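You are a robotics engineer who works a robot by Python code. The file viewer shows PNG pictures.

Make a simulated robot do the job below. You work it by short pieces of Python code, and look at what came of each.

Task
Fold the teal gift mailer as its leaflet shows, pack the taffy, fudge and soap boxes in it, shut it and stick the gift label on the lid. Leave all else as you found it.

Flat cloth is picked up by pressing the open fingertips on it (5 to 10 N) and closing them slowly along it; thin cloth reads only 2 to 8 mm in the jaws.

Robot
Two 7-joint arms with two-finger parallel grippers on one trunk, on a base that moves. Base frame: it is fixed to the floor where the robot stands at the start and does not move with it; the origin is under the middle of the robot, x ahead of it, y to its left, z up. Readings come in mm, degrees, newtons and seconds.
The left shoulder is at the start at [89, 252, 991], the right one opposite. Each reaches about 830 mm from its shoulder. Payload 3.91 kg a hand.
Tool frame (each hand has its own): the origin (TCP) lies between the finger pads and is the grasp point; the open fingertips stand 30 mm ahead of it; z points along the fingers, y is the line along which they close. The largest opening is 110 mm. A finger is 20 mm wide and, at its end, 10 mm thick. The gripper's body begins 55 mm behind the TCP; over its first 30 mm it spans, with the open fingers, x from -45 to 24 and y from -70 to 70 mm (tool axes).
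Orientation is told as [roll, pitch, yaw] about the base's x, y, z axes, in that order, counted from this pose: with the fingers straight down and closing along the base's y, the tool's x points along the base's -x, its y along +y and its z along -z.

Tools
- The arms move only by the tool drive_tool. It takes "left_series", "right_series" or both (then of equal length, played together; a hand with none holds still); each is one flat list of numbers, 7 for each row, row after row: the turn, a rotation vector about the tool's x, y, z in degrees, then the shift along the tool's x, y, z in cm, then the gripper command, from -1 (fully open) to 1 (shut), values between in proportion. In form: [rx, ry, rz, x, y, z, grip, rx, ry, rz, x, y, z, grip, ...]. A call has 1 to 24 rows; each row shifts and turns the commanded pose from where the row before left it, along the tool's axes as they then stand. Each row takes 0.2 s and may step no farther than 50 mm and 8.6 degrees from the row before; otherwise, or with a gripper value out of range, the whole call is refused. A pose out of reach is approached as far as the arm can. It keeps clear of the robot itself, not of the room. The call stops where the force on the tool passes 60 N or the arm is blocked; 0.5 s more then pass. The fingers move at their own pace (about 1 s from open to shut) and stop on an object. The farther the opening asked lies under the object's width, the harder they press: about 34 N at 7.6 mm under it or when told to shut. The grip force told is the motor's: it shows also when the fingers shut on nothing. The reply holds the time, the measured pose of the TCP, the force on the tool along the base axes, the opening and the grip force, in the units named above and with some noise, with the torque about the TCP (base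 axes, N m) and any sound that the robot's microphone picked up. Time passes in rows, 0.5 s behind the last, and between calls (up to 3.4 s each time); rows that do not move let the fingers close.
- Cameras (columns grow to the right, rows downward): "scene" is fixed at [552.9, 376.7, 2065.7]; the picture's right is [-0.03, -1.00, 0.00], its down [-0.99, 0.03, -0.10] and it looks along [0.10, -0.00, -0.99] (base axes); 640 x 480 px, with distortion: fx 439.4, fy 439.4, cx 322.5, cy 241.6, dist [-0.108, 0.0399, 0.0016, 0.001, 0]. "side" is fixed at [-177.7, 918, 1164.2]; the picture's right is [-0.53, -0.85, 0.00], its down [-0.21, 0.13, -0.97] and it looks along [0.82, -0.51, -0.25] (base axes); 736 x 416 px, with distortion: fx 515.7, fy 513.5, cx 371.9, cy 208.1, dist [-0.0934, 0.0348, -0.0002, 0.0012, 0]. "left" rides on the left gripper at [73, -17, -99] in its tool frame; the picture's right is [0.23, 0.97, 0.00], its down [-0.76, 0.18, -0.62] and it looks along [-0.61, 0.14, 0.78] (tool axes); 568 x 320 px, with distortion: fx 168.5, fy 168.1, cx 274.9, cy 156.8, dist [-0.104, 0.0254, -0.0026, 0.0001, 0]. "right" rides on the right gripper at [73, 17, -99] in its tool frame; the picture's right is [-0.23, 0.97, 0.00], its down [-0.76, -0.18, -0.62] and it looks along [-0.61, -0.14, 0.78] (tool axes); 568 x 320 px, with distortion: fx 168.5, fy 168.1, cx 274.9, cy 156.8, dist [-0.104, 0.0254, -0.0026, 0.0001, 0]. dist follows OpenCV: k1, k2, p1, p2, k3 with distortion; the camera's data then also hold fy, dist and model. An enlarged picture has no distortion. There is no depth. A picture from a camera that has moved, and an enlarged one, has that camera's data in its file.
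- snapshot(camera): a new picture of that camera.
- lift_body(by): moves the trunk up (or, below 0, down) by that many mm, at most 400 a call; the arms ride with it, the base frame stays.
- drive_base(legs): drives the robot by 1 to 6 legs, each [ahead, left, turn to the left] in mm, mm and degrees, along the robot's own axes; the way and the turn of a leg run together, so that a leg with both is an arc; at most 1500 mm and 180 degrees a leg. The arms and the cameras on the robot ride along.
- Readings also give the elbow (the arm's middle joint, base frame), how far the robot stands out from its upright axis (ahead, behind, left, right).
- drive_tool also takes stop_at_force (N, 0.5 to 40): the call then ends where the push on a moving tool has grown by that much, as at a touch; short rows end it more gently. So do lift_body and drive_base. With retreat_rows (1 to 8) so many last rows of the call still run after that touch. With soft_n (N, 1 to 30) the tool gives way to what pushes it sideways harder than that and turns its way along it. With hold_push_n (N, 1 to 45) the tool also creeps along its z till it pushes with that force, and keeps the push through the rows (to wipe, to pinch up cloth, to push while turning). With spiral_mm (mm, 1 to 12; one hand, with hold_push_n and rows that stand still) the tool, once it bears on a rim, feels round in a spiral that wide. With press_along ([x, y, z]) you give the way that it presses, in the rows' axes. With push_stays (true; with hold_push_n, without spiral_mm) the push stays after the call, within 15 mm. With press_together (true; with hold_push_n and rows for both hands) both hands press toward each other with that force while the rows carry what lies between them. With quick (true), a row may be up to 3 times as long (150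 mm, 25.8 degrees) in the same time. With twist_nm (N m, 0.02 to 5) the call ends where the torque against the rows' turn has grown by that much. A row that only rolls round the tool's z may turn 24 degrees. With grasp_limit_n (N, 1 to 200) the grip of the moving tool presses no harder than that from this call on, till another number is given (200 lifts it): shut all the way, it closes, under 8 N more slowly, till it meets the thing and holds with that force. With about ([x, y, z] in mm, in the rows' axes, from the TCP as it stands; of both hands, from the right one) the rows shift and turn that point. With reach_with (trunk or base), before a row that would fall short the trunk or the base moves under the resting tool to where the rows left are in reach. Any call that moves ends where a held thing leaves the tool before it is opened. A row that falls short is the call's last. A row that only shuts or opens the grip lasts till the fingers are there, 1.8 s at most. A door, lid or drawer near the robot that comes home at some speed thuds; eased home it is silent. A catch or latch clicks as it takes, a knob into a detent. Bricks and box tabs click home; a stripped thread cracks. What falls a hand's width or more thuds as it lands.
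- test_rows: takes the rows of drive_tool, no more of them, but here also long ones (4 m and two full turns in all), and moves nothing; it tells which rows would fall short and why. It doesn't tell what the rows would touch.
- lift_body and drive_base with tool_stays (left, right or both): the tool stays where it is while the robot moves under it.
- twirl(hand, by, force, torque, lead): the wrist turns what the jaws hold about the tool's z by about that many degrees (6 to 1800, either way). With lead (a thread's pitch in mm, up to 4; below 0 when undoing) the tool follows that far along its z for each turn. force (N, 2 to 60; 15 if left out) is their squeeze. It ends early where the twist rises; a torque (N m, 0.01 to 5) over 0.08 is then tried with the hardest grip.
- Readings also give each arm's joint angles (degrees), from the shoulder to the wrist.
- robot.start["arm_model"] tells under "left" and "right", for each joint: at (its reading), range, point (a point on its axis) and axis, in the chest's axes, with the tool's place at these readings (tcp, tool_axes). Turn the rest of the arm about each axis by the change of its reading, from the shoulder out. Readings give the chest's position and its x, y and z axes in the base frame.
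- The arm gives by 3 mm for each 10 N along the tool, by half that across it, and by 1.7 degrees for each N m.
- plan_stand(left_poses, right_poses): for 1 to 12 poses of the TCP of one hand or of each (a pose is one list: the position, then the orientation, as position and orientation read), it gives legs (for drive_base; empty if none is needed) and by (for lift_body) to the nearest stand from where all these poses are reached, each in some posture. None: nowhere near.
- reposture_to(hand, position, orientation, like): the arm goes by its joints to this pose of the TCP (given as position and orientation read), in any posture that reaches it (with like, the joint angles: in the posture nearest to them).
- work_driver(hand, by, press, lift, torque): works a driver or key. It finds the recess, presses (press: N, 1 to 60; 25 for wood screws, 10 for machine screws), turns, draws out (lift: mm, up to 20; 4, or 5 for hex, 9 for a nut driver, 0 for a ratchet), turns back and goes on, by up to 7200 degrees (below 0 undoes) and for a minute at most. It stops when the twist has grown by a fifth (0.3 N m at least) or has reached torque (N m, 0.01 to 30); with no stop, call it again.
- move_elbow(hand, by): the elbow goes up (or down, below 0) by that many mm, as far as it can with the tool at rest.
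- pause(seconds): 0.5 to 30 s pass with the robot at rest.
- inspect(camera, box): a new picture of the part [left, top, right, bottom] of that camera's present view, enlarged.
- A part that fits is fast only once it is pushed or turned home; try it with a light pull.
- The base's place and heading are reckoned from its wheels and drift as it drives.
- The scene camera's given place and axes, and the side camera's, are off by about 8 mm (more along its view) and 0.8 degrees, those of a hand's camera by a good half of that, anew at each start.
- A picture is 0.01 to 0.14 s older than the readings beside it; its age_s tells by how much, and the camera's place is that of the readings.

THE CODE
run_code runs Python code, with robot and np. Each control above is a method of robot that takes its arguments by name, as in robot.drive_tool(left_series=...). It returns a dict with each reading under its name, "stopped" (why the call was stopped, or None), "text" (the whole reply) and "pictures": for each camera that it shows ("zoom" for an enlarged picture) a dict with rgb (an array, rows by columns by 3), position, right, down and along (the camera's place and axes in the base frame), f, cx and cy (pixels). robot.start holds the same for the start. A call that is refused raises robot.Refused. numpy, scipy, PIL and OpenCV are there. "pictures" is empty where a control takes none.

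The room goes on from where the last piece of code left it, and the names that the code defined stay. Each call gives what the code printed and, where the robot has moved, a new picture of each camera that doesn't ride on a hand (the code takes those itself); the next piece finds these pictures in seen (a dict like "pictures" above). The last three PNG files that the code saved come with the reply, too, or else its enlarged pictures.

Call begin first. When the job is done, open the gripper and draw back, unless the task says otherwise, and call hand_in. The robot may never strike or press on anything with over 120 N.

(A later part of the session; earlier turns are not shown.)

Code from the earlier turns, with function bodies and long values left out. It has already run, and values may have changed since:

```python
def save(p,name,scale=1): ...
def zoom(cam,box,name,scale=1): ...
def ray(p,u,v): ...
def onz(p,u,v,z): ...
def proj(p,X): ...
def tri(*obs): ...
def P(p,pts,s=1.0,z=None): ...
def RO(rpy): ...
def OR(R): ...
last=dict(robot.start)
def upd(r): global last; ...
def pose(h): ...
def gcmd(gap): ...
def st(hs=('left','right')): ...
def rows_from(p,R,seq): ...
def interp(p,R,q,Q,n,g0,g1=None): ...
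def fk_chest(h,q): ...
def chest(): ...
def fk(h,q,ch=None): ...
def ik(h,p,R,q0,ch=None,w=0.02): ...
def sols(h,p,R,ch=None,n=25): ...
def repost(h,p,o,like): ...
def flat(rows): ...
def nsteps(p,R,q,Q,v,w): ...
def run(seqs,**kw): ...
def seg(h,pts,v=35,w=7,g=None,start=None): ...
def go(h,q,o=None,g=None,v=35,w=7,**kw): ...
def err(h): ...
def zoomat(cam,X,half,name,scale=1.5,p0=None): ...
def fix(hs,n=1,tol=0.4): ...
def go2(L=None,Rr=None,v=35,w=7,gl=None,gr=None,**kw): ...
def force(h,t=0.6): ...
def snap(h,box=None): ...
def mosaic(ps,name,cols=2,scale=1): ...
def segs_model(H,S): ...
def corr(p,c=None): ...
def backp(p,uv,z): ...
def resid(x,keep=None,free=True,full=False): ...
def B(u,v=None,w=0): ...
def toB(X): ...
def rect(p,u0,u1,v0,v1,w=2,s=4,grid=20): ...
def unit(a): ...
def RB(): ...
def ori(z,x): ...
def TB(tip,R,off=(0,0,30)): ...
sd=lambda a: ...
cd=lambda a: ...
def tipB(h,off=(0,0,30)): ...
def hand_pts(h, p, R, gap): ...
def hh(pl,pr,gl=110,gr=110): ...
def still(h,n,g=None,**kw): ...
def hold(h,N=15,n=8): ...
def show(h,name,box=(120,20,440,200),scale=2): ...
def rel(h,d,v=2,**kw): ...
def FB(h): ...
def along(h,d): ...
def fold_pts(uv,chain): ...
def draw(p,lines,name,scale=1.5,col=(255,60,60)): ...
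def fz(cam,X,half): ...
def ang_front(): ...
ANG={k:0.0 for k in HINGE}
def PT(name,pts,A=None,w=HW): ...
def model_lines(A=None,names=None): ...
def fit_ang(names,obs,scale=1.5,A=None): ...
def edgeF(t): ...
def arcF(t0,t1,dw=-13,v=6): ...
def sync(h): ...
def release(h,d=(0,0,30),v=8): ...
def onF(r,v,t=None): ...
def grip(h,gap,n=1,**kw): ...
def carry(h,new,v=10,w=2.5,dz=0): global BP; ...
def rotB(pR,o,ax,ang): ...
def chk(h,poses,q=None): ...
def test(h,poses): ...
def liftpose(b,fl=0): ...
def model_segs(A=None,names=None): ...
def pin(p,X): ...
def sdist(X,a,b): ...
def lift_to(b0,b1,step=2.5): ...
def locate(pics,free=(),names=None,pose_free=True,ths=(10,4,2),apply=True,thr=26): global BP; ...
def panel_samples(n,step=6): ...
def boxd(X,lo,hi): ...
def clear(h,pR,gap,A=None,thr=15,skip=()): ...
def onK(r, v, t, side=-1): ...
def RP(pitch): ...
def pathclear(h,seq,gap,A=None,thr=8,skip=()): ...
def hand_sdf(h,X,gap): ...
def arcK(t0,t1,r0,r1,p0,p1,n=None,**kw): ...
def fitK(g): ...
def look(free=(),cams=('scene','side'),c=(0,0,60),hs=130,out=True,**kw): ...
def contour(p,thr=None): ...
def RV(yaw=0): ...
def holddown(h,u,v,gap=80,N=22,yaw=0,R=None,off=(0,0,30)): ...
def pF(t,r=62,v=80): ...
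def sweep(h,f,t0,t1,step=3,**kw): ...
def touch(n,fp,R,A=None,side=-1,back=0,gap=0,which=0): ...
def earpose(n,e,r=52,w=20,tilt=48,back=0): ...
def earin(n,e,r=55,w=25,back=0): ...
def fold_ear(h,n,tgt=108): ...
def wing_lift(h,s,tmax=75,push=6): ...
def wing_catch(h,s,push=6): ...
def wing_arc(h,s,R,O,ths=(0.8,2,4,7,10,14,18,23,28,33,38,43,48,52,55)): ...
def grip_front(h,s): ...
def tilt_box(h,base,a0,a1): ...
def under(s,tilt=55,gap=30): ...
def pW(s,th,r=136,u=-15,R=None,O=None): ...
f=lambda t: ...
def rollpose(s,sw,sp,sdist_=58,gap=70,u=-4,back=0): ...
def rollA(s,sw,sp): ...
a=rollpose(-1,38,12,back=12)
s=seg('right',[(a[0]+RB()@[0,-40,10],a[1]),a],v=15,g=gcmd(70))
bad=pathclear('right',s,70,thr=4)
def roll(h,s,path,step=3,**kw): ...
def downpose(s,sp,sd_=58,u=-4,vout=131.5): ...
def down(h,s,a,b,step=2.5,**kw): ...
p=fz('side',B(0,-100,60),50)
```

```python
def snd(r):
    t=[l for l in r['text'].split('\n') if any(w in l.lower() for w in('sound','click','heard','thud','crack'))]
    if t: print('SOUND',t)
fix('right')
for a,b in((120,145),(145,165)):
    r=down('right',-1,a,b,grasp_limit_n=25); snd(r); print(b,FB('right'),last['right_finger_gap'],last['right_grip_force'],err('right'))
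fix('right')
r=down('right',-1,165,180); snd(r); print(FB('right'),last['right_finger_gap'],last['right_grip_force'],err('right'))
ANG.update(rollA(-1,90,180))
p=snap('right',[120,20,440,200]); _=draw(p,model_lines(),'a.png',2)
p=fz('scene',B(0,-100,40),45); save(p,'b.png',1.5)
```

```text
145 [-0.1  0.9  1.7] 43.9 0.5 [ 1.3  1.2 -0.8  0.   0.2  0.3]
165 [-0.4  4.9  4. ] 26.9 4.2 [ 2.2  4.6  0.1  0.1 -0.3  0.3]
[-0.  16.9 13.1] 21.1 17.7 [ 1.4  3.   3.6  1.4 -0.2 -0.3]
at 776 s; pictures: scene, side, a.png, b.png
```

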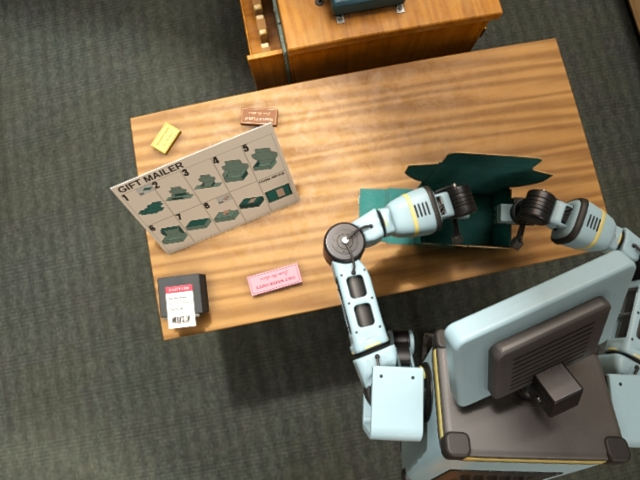

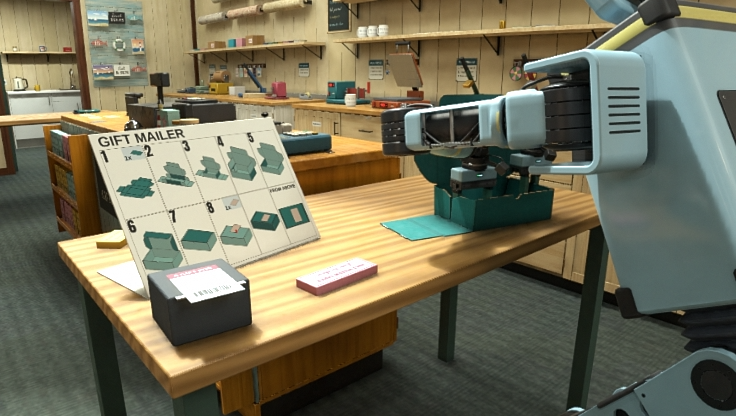

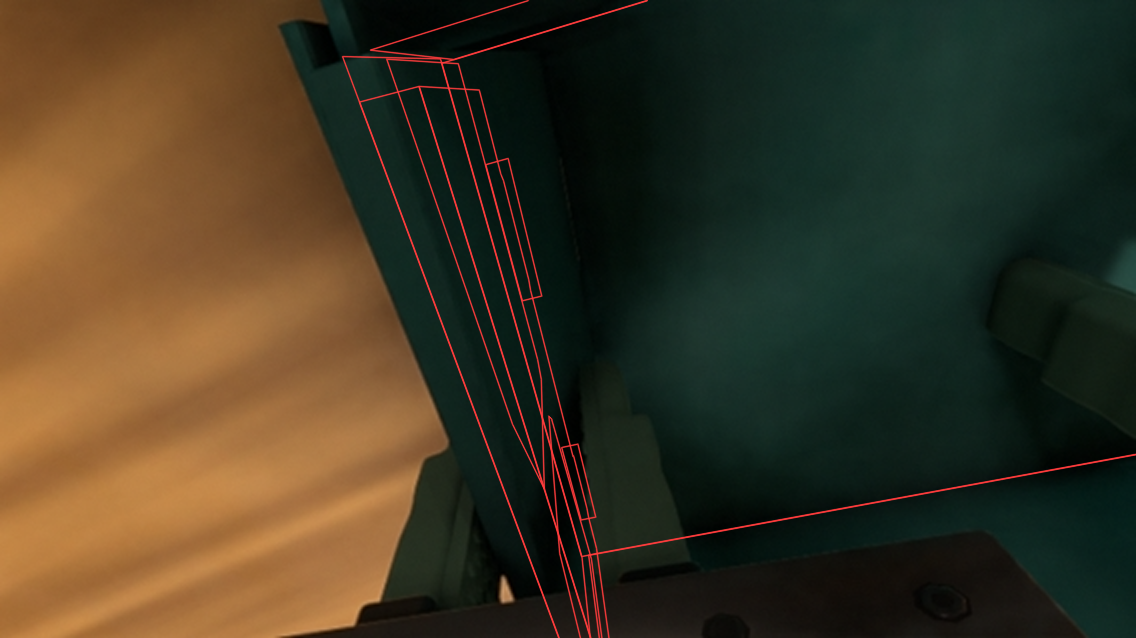

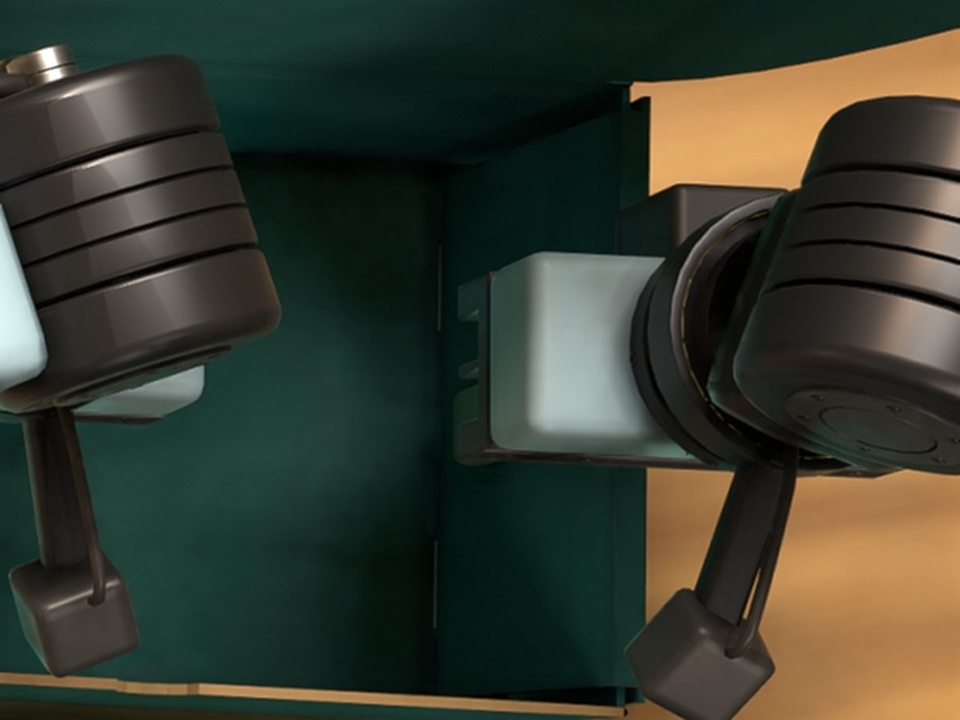

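```python
def gs(h): return f"F {FB(h)} gap {last[h+'_finger_gap']} gf {last[h+'_grip_force']} tip {tipB(h)}"
for i in range(5):
    F=FB('right'); d=np.array([0,np.clip(F[1]/6,-1.5,1.5),1.5])
    r=rel('right',d); snd(r); print(gs('right'))
    if last['right_finger_gap']<13: break
p=snap('right',[170,20,290,110]); save(p,'a.png',2)
p=fz('side',B(-60,-125,70),62); save(p,'b.png',1.5)
```

```text
F [ 1.6 14.7  6.4] gap 20.8 gf 19.4 tip [  -2.8 -122.5   26.6]
F [-0.5  8.6  4.7] gap 20.8 gf 19.0 tip [  -2.8 -122.5   26.6]
F [-2.6  3.1  5. ] gap 20.7 gf 18.6 tip [  -2.7 -122.5   26.7]
F [-1.7  4.8  0. ] gap 20.5 gf 18.6 tip [  -2.8 -122.6   26.7]
F [ 1.2  2.2 -4.2] gap 17.3 gf 17.7 tip [  -4.4 -123.6   27.7]
at 779 s; pictures: scene, side, a.png, b.png
```

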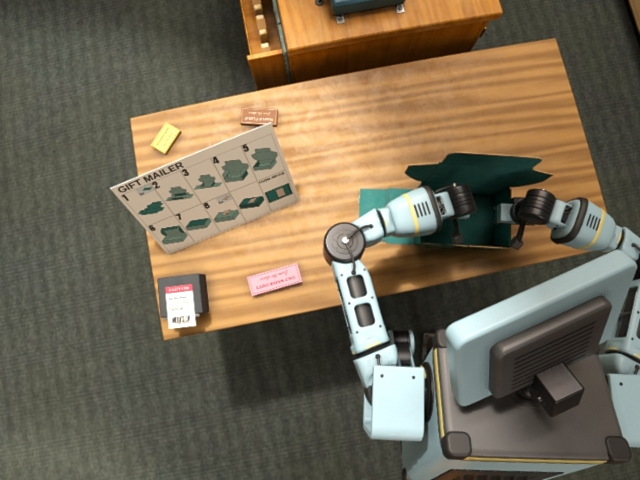

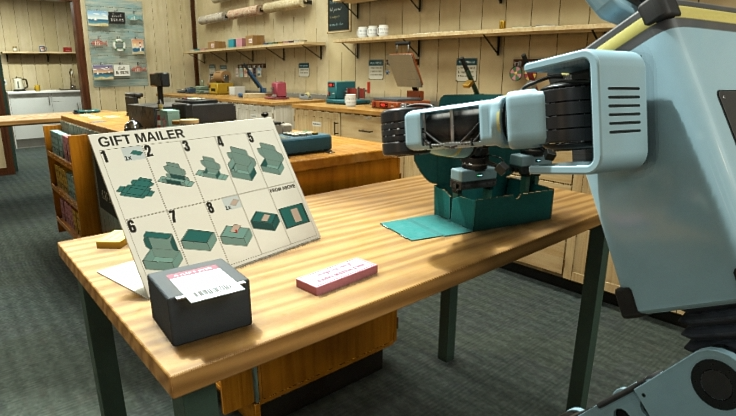

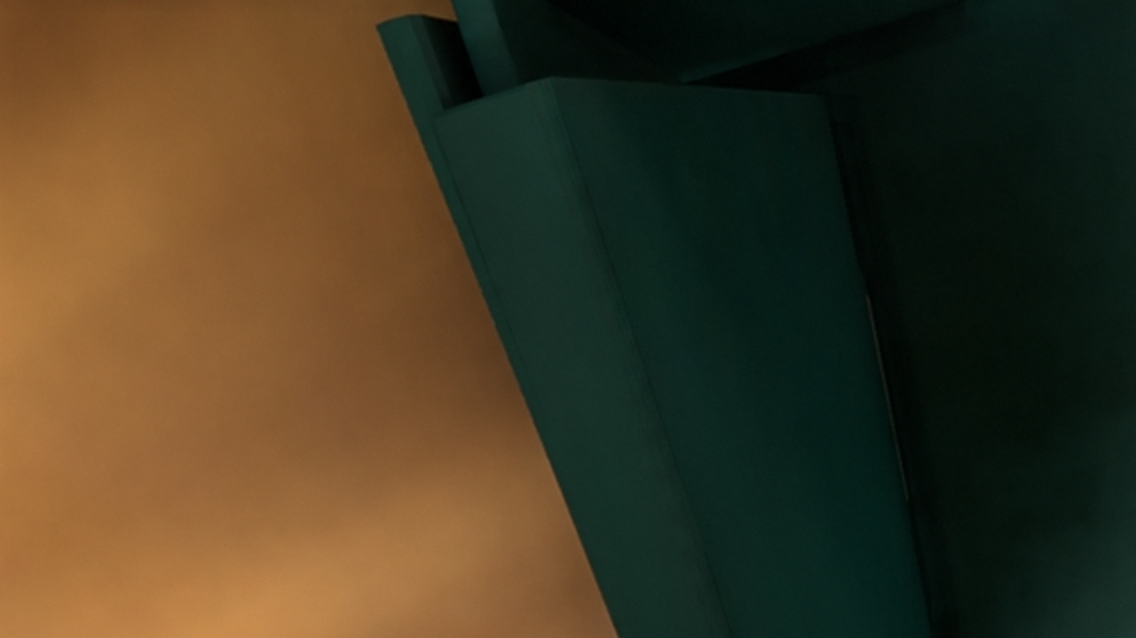

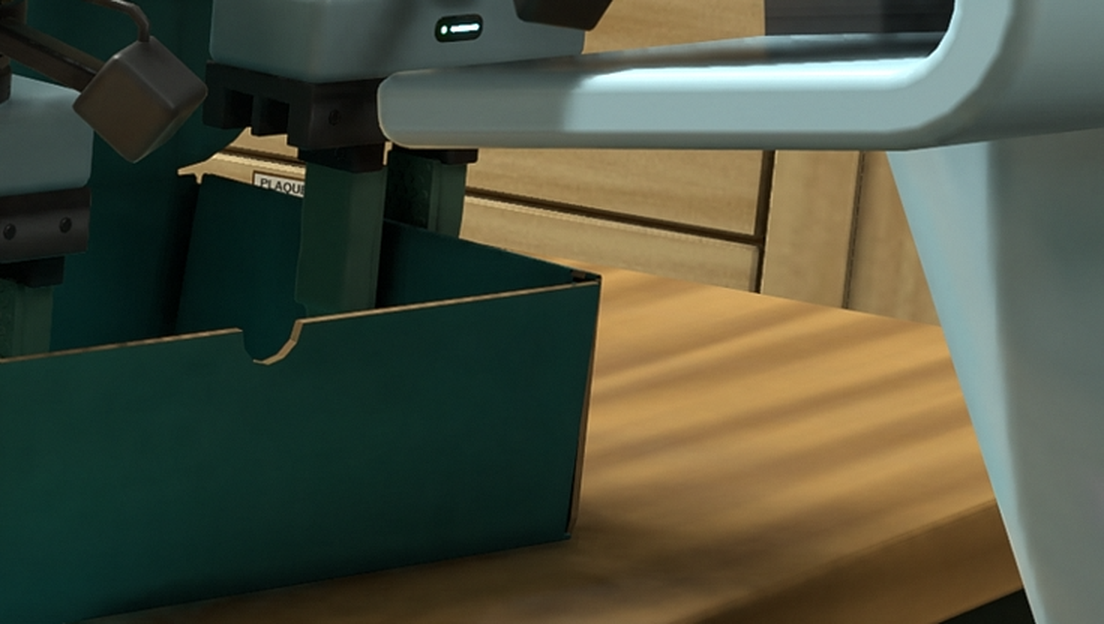

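```python
for i in range(8):
    F=FB('right'); d=np.array([0,np.clip((F[1]-5)/6,-1.3,1.3),np.clip((F[2]+5)/4,-1,1.2)])
    r=rel('right',d); snd(r); print(gs('right'))
    if last['right_finger_gap']<12: break
print(r['text'][-600:])
p=snap('right',[170,20,290,110]); save(p,'a.png',2)
p=fz('scene',B(0,-100,40),45); save(p,'b.png',1.5)
```

```text
F [ 3.7  2.2 -4. ] gap 16.6 gf 18.2 tip [  -4.5 -123.8   27.7]
F [ 1.8  2.3 -2.7] gap 15.6 gf 18.2 tip [  -4.5 -124.2   27.7]
F [ 1.6  2.8 -3.7] gap 14.5 gf 14.3 tip [  -4.1 -124.9   30. ]
F [ 0.5  3.9 -3.9] gap 14.5 gf 14.5 tip [  -4.1 -125.    29.9]
F [ 2.8  3.4 -3.6] gap 13.6 gf 11.8 tip [  -4.7 -123.6   28.6]
F [ 2.   4.4 -4.7] gap 13.7 gf 11.1 tip [  -4.8 -123.8   28.5]
F [-0.1  2.8 -4.3] gap 13.6 gf 11.3 tip [  -4.8 -123.7   28.5]
F [ 1.2  3.1 -4.7] gap 13.6 gf 11.4 tip [  -4.8 -123.7   28.6]
32.2, -149.8, 858.6]
right_orientation: [0.3, 0.1, -4.0]
right_contact_force: [1.4, 3.0, -4.7]
right_moment: [0.44, 0.0, -0.18]
right_finger_gap: 13.6
right_grip_force: 11.4
right_joint angles: [108.1, 27.9, -85.0, 98.7, 80.4, -91.0, 69.6]
right_elbow: [580.7, -421.4, 1045.9]
right joints allow a turn about the tool's z of: [100.0, -240.0]
trunk travel left (down, up): [-370.0, 144.0]
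robot x, y, heading: [241.5, -7.0, -4.7]
stands out: [557.0, 302.0, 426.0, 446.0]
chest position: [291.1, -14.2, 1114.8]
chest axes: [[0.8688, -0.0711, -0.49], [0.0817, 0.9967, 0.0002], [0.4884, -0.0402, 0.8717]]
at 782 s; pictures: scene, side, a.png, b.png
```

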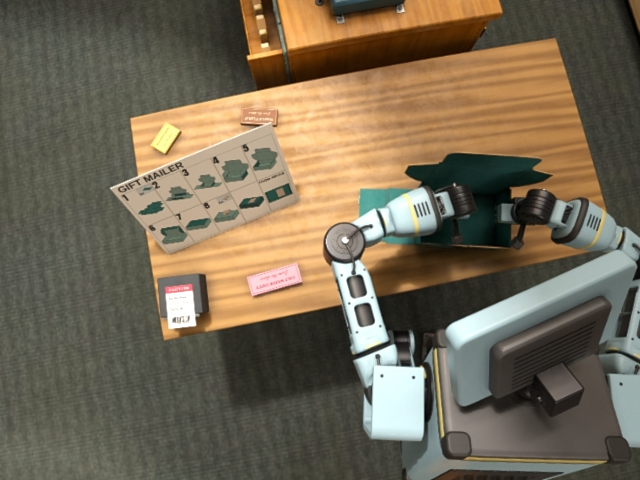

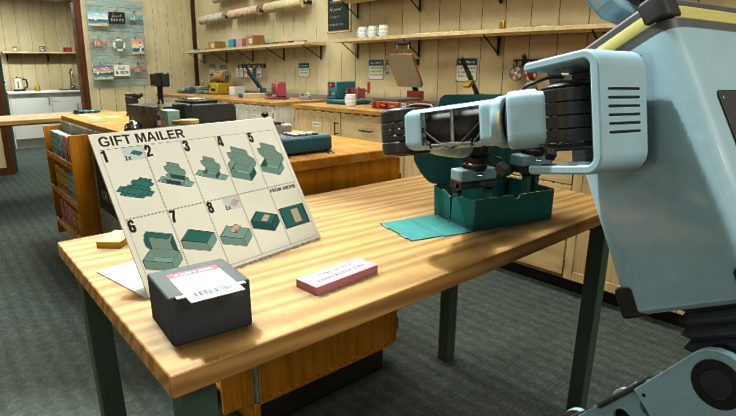

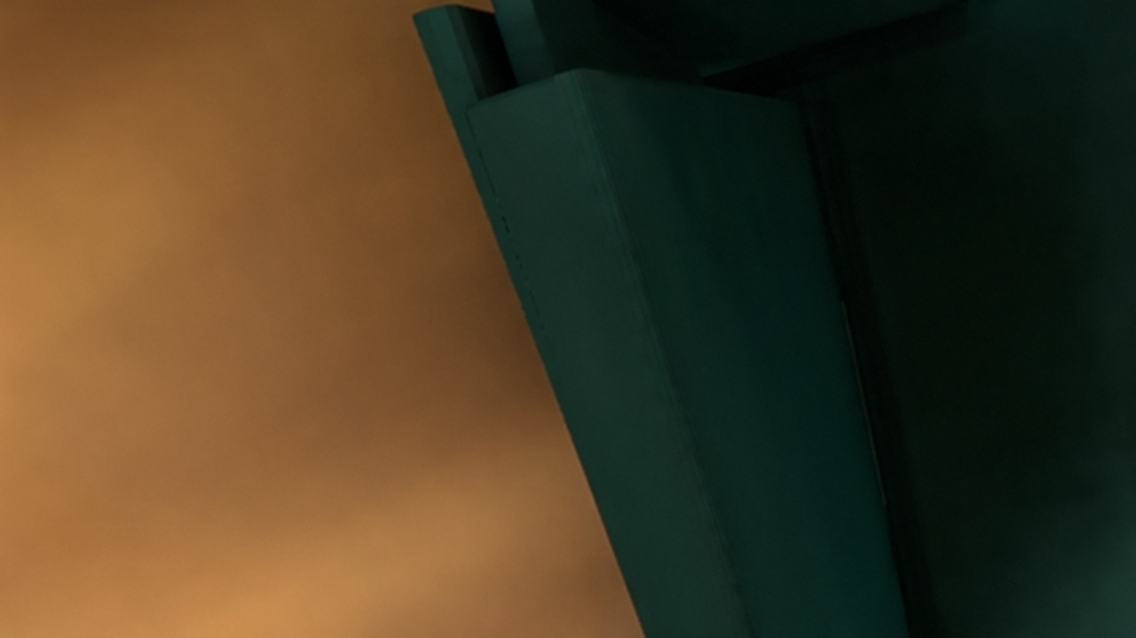

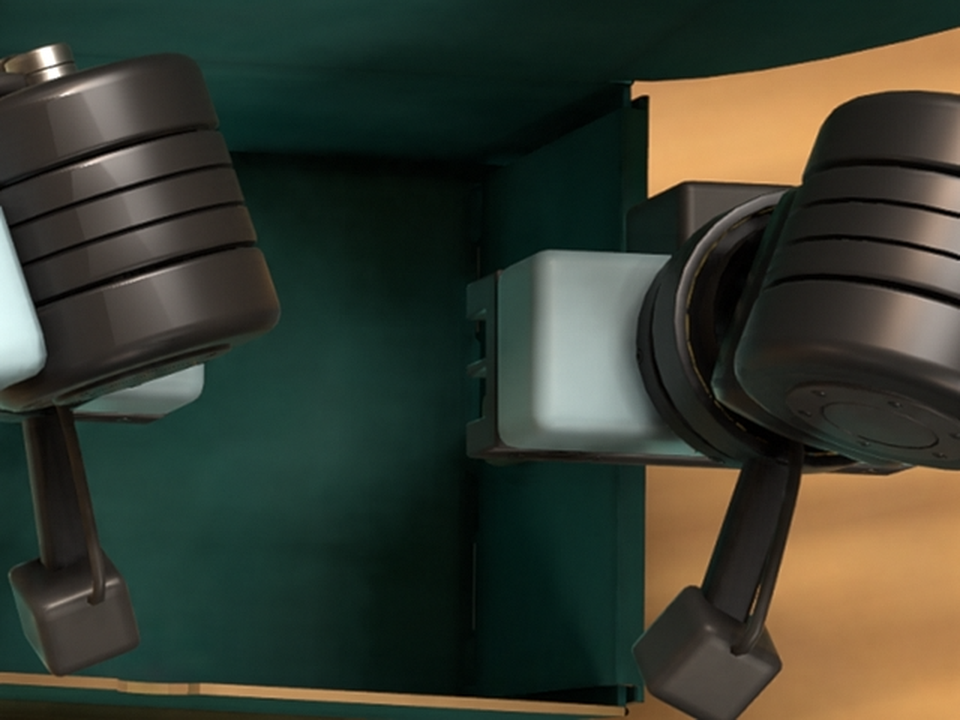

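```python
r=grip('right',0,n=2,grasp_limit_n=30); snd(r); print(gs('right'))
for i in range(6):
    if last['right_finger_gap']<10.2: break
    F=FB('right'); d=np.array([0,np.clip((F[1]-4)/6,-1.3,1.3),np.clip((F[2]+4)/4,-1,1.2)])
    r=rel('right',d); snd(r); print(gs('right'))
print(r['text'][-300:])
p=snap('right',[170,20,290,110]); save(p,'a.png',2)
p=fz('scene',B(0,-100,40),45); save(p,'b.png',1.5)
```

```text
F [ 0.9 -0.  -4.2] gap 9.0 gf 30.0 tip [  -2.6 -127.3   29.7]
n about the tool's z of: [100.0, -240.0]
trunk travel left (down, up): [-370.0, 144.0]
robot x, y, heading: [241.5, -7.0, -4.7]
stands out: [557.0, 302.0, 426.0, 446.0]
chest position: [291.1, -14.4, 1114.8]
chest axes: [[0.8688, -0.071, -0.4901], [0.0817, 0.9967, 0.0004], [0.4884, -0.0404, 0.8717]]
at 783 s; pictures: scene, side, a.png, b.png
```

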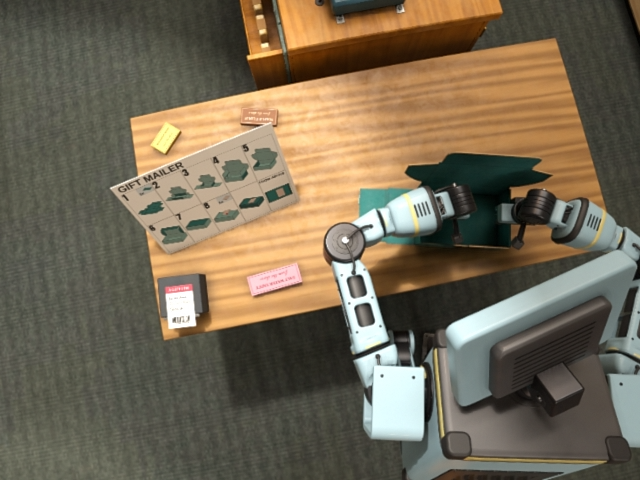

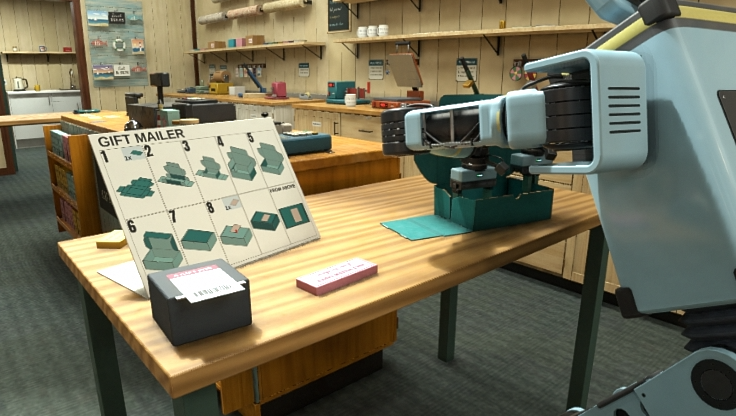

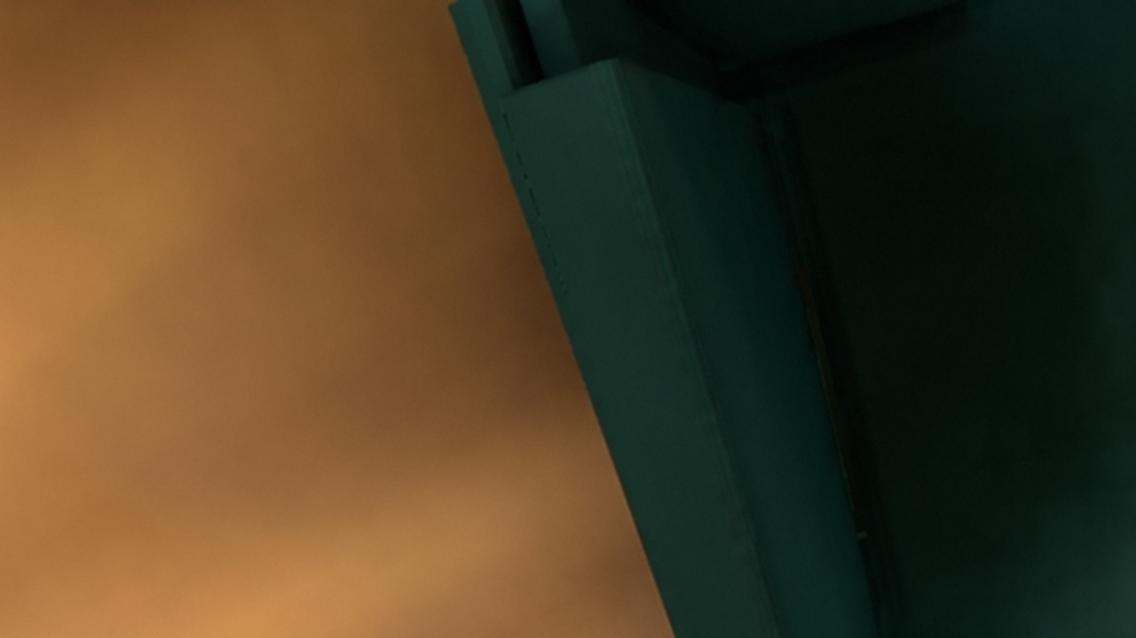

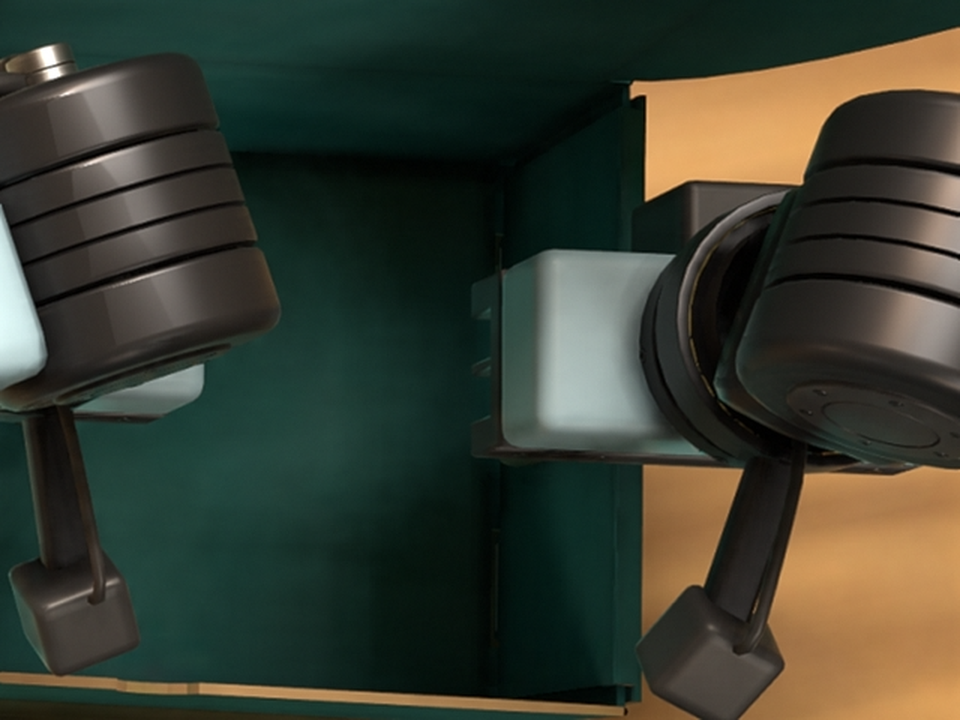

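```python
KNOWN=set(robot.start.keys())
def snd(r):
    ex={k:v for k,v in r.items() if k not in KNOWN and 'joints allow' not in k}
    t=[l for l in r['text'].split('\n') if l.split(':')[0] not in r]
    if ex or t: print('EXTRA',ex,t)
snd(r)
for i in range(6):
    r=rel('right',(0,0,-1.2)); snd(r); print(gs('right'))
    if FB('right')[2]>9: break
p=snap('right',[200,30,270,90]); im=np.clip((np.asarray(p['rgb'])/255.)**0.55*330,0,255).astype(np.uint8); save({'rgb':im},'a.png',2)
p=fz('scene',B(0,-100,40),45); im=np.clip((np.asarray(p['rgb'])/255.)**0.55*300,0,255).astype(np.uint8); save({'rgb':im},'b.png',1.5)
```

```text
EXTRA {'left_mean force': [-2.21, -1.59, 23.88], 'left_still pressing with': 24, 'right_mean force': [0.42, 1.3, -4.65]} []
EXTRA {'left_still pressing with': 24} []
F [ 3.3  0.7 -1.9] gap 9.0 gf 30.1 tip [  -2.6 -127.2   29.6]
EXTRA {'left_still pressing with': 24} []
F [1.  0.7 0.4] gap 9.0 gf 30.2 tip [  -2.6 -127.2   29.6]
EXTRA {'left_still pressing with': 24} []
F [0.5 0.6 3.3] gap 9.0 gf 29.5 tip [  -2.6 -127.2   29.6]
EXTRA {'left_still pressing with': 24} []
F [-0.5  0.5  5.9] gap 9.0 gf 30.3 tip [  -2.6 -127.2   29.6]
EXTRA {'left_still pressing with': 24} []
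F [-0.8  0.   9.3] gap 9.0 gf 30.2 tip [  -2.6 -127.2   29.6]
at 785 s; pictures: scene, side, a.png, b.png
```

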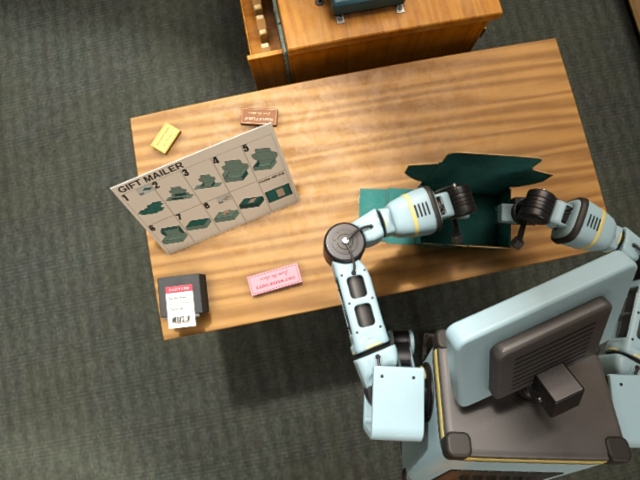

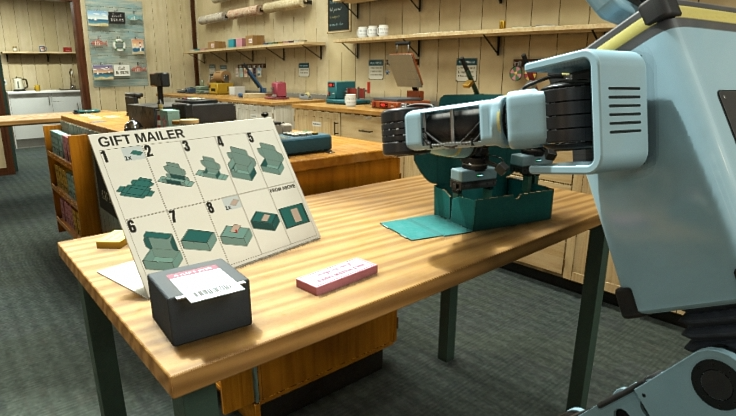

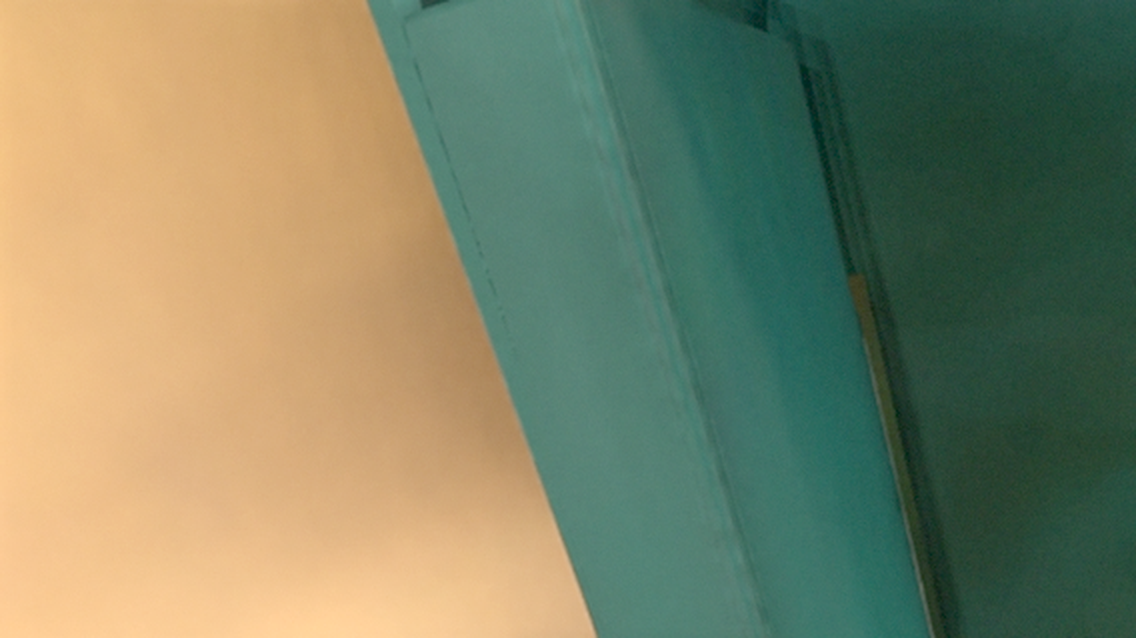

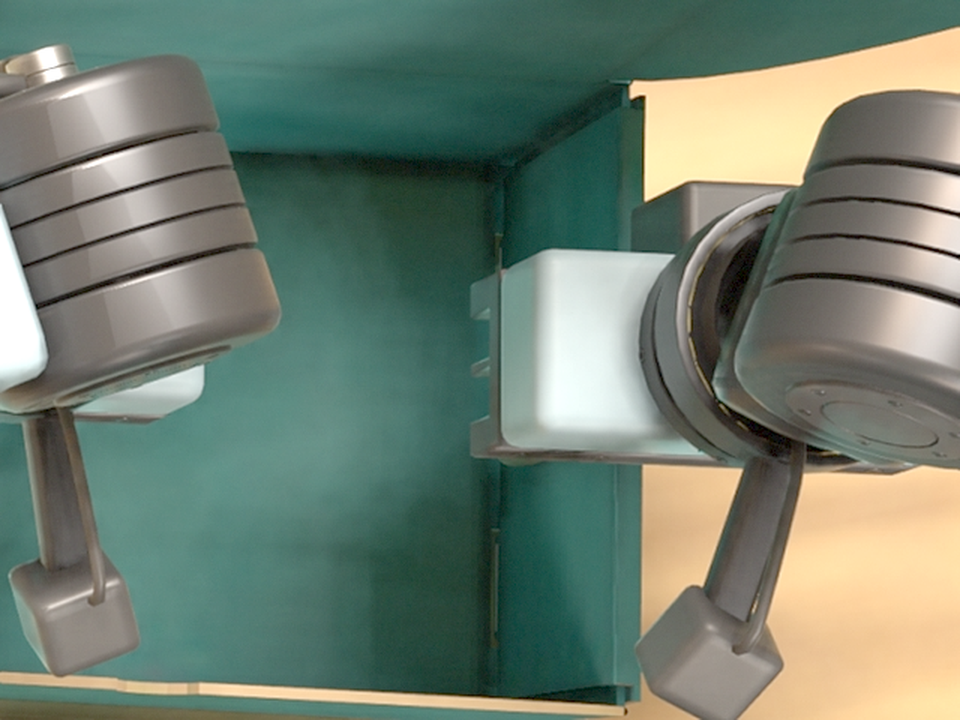

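```python
def snd(r):
    ex={k:v for k,v in r.items() if k not in KNOWN and not any(w in k for w in('joints allow','mean force','still pressing'))}
    t=[l for l in r['text'].split('\n') if l.split(':')[0] not in r]
    if ex or t: print('EXTRA',ex,t)
def bright(p,g=0.55,k=310):
    q=dict(p); q['rgb']=np.clip((np.asarray(p['rgb'])/255.)**g*k,0,255).astype(np.uint8); return q
r=rel('right',(0,0,3)); snd(r); r=upd(robot.pause(seconds=15)); snd(r)
r=grip('right',16,n=3); snd(r); print(gs('right'))
r=grip('right',26,n=3); snd(r); print(gs('right'))
save(bright(snap('right',[200,30,290,110])),'a.png',2); save(bright(fz('scene',B(0,-100,40),45)),'b.png',1.5)
```

```text
F [ 0.4  0.2 -0.1] gap 15.8 gf 0.0 tip [  -4.5 -127.5   28.5]
F [ 0.1  1.  -0.2] gap 25.5 gf 0.1 tip [  -4.7 -127.1   28.1]
at 804 s; pictures: scene, side, a.png, b.png
```

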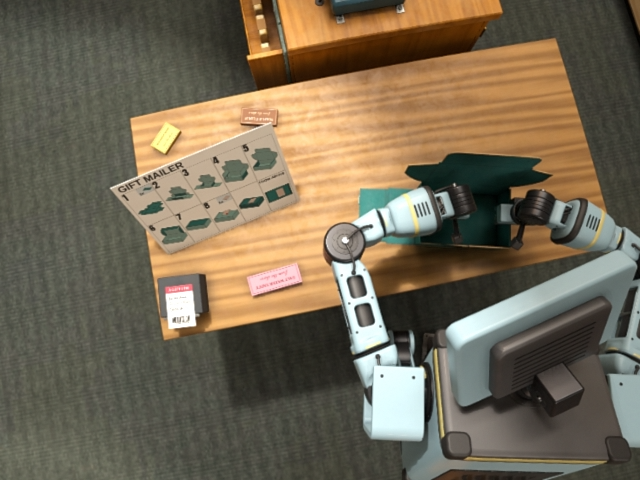

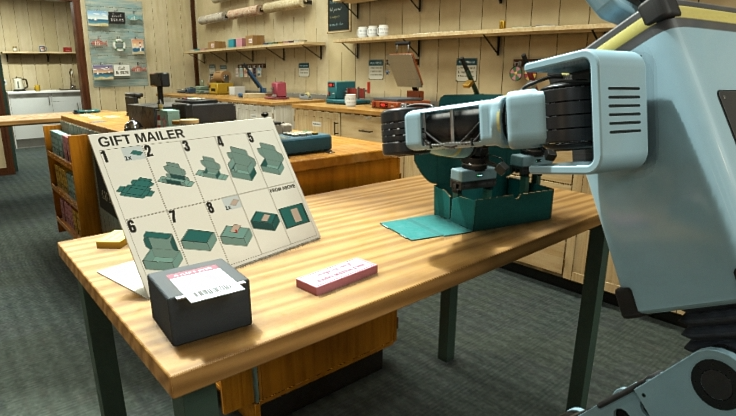

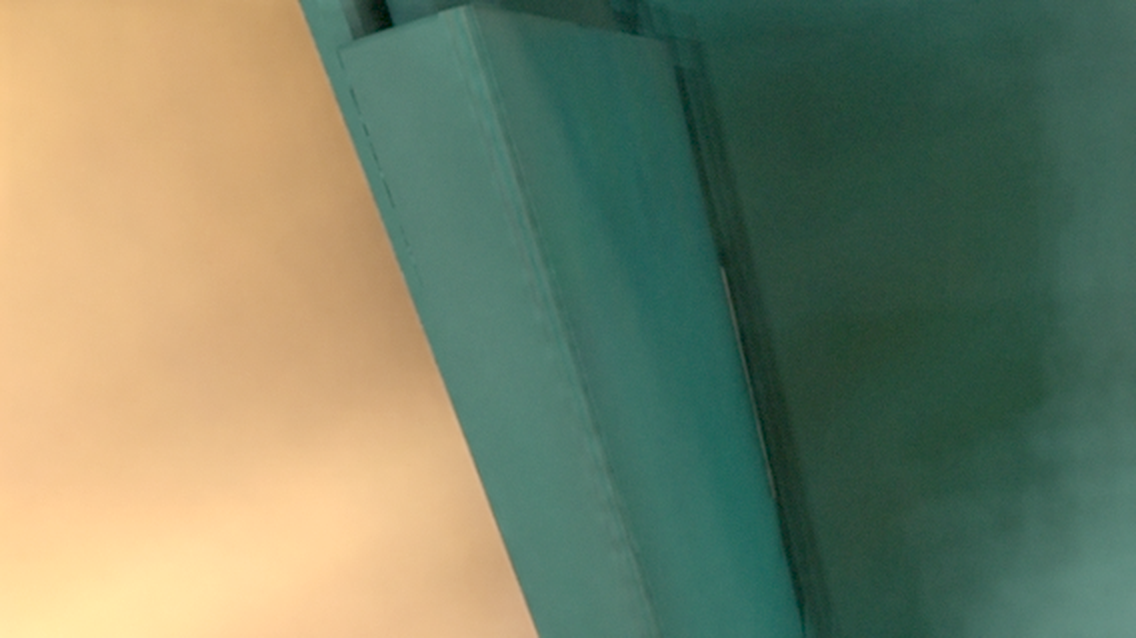

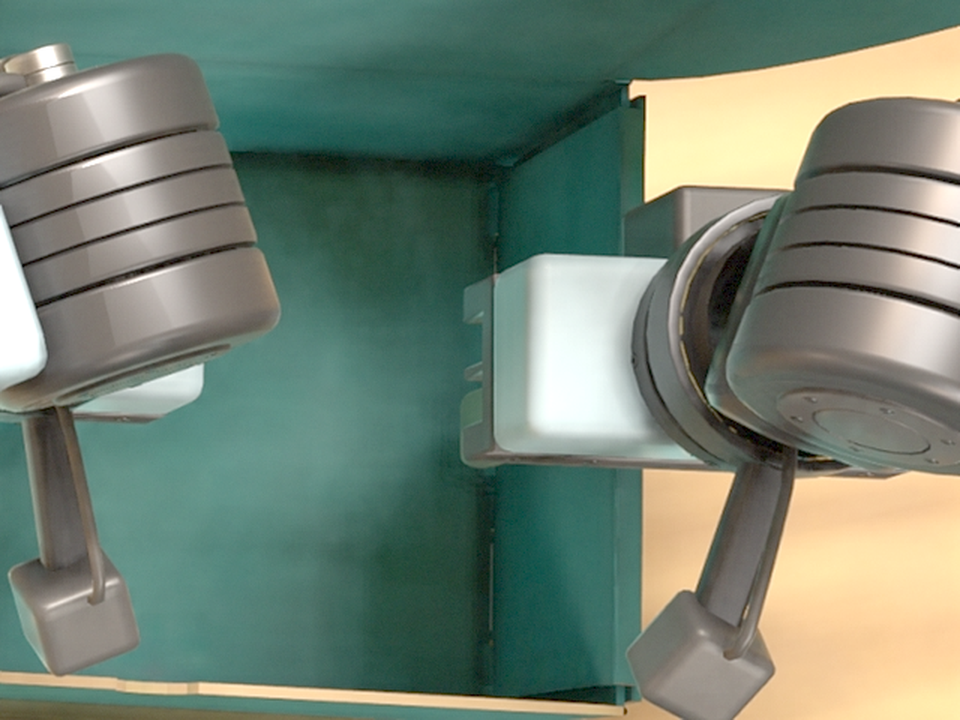

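```python
def hz(h,X,half):
    p0=snap(h); u,v=proj(corr(p0),X)[0]; hw=half; hh_=half*320/568
    u=np.clip(u,hw,568-hw); v=np.clip(v,hh_,320-hh_)
    return snap(h,[int(u-hw),int(v-hh_),int(u+hw),int(v+hh_)])
sync('right'); rel('right',(0,0,85),v=15); go('right',*TB((-40,-240,150),RV(0)))
ps=look(['K','F'],hs=110,out=False)
p=hz('left',B(-43,-120,5),48); save(bright(p),'a.png',2)
p=fz('scene',B(0,-100,30),53); save(bright(p),'b.png',1.5); _=draw(bright(p),model_lines(),'c.png',1.5)
```

```text
locate d [-0.88, -2.68, -0.55, 2.68, 0.32] n [423, 535] med [0.5, 0.49]
[744.3 -29.2  -4.3] {'K': np.float64(87.5), 'F': np.float64(89.8)}
at 806 s; pictures: scene, side, a.png, b.png, c.png
```

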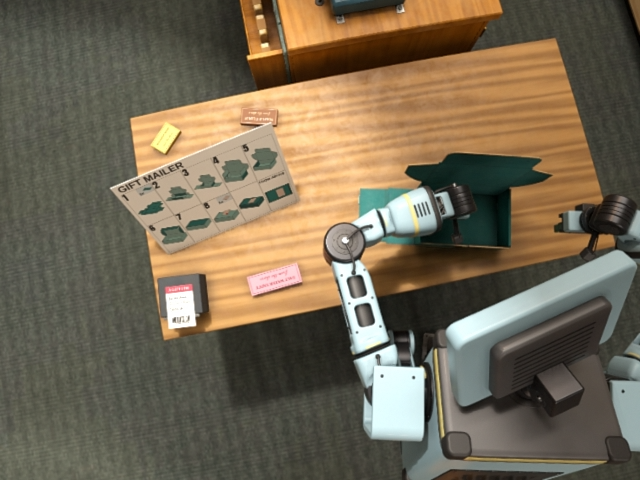

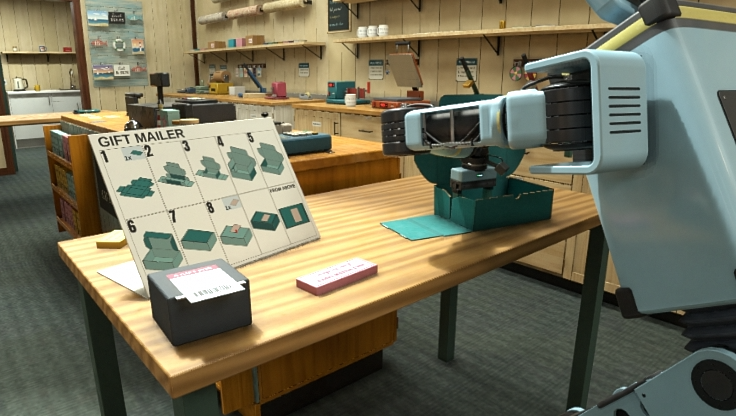

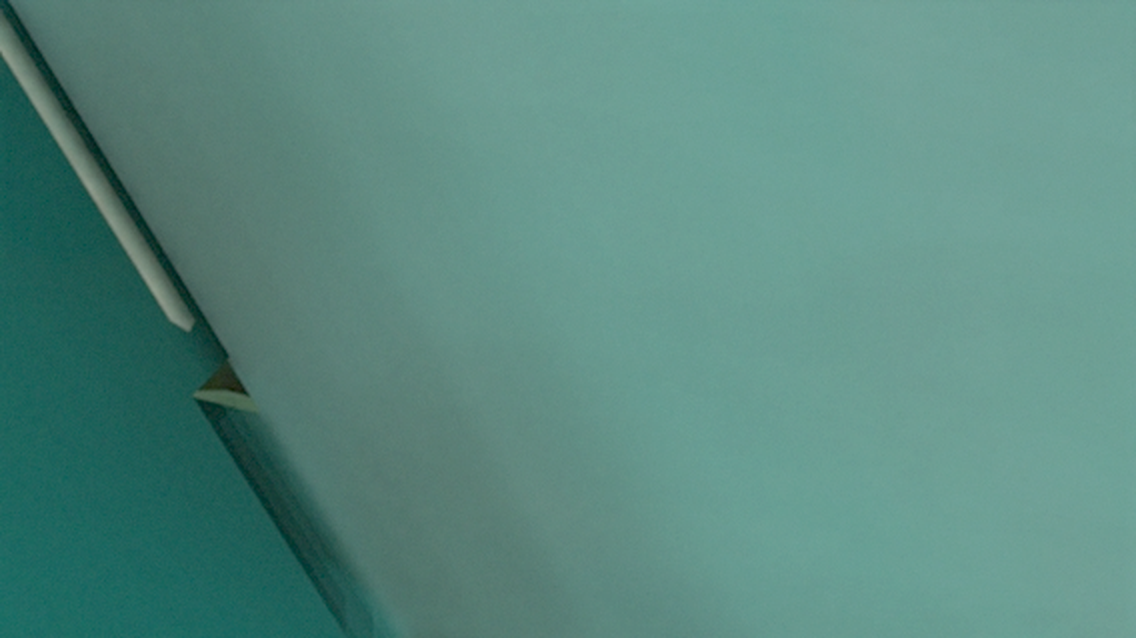

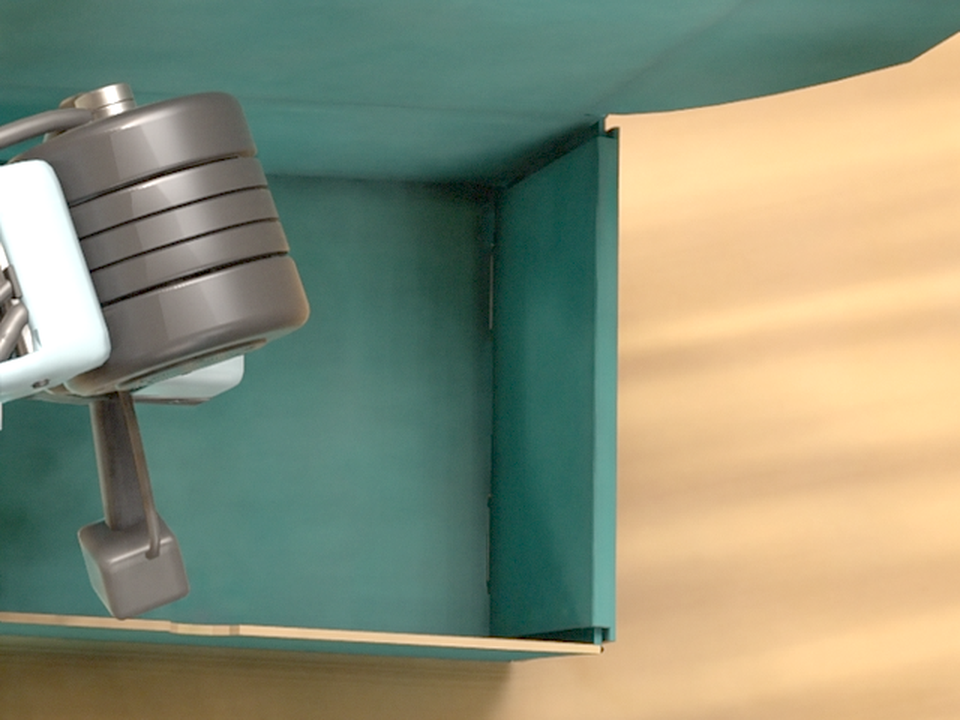

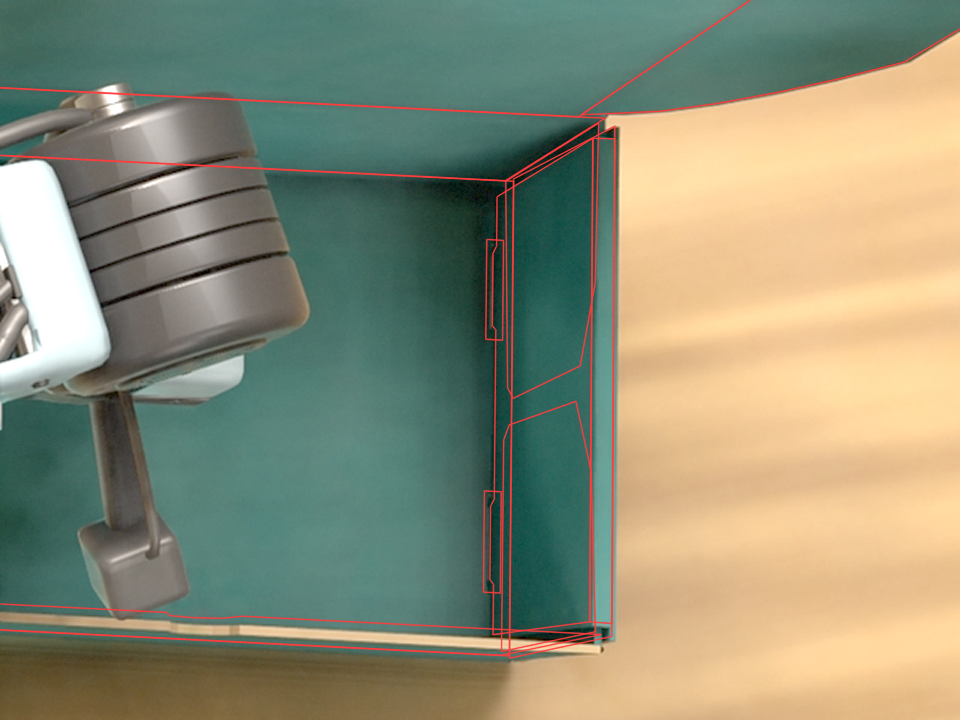

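```python
def seat(h,s,u=-4,N=8,vv=123):
    R=RV(0); O=(0,s*10,30)
    go(h,*TB((u,s*vv,115),R,O),g=1.0); go(h,*TB((u,s*vv,90),R,O),v=8); fix(h,2); print(tipB(h,O))
    for i in range(16):
        r=rel(h,(0,0,-1.0)); snd(r); F=FB(h); print(round(tipB(h,O)[2],1),round(F[2],1),end=' | ')
        if F[2]>N: break
    print()
seat('right',-1)
p=hz('left',B(-43,-125,0),48); save(bright(p),'a.png',2)
r=rel('right',(0,0,25),v=5); snd(r)
p=hz('left',B(-43,-125,0),48); save(bright(p),'b.png',2)
```

```text
[  -3.3 -122.6   90.1]
88.4 0.1 | 88.2 -0.5 | 86.1 0.0 | 85.2 0.1 | 83.1 1.2 | 82.7 1.7 | 83.3 3.8 | 83.3 3.5 | 83.1 4.9 | 82.9 6.8 | 81.6 8.8 |
at 816 s; pictures: scene, side, a.png, b.png
```

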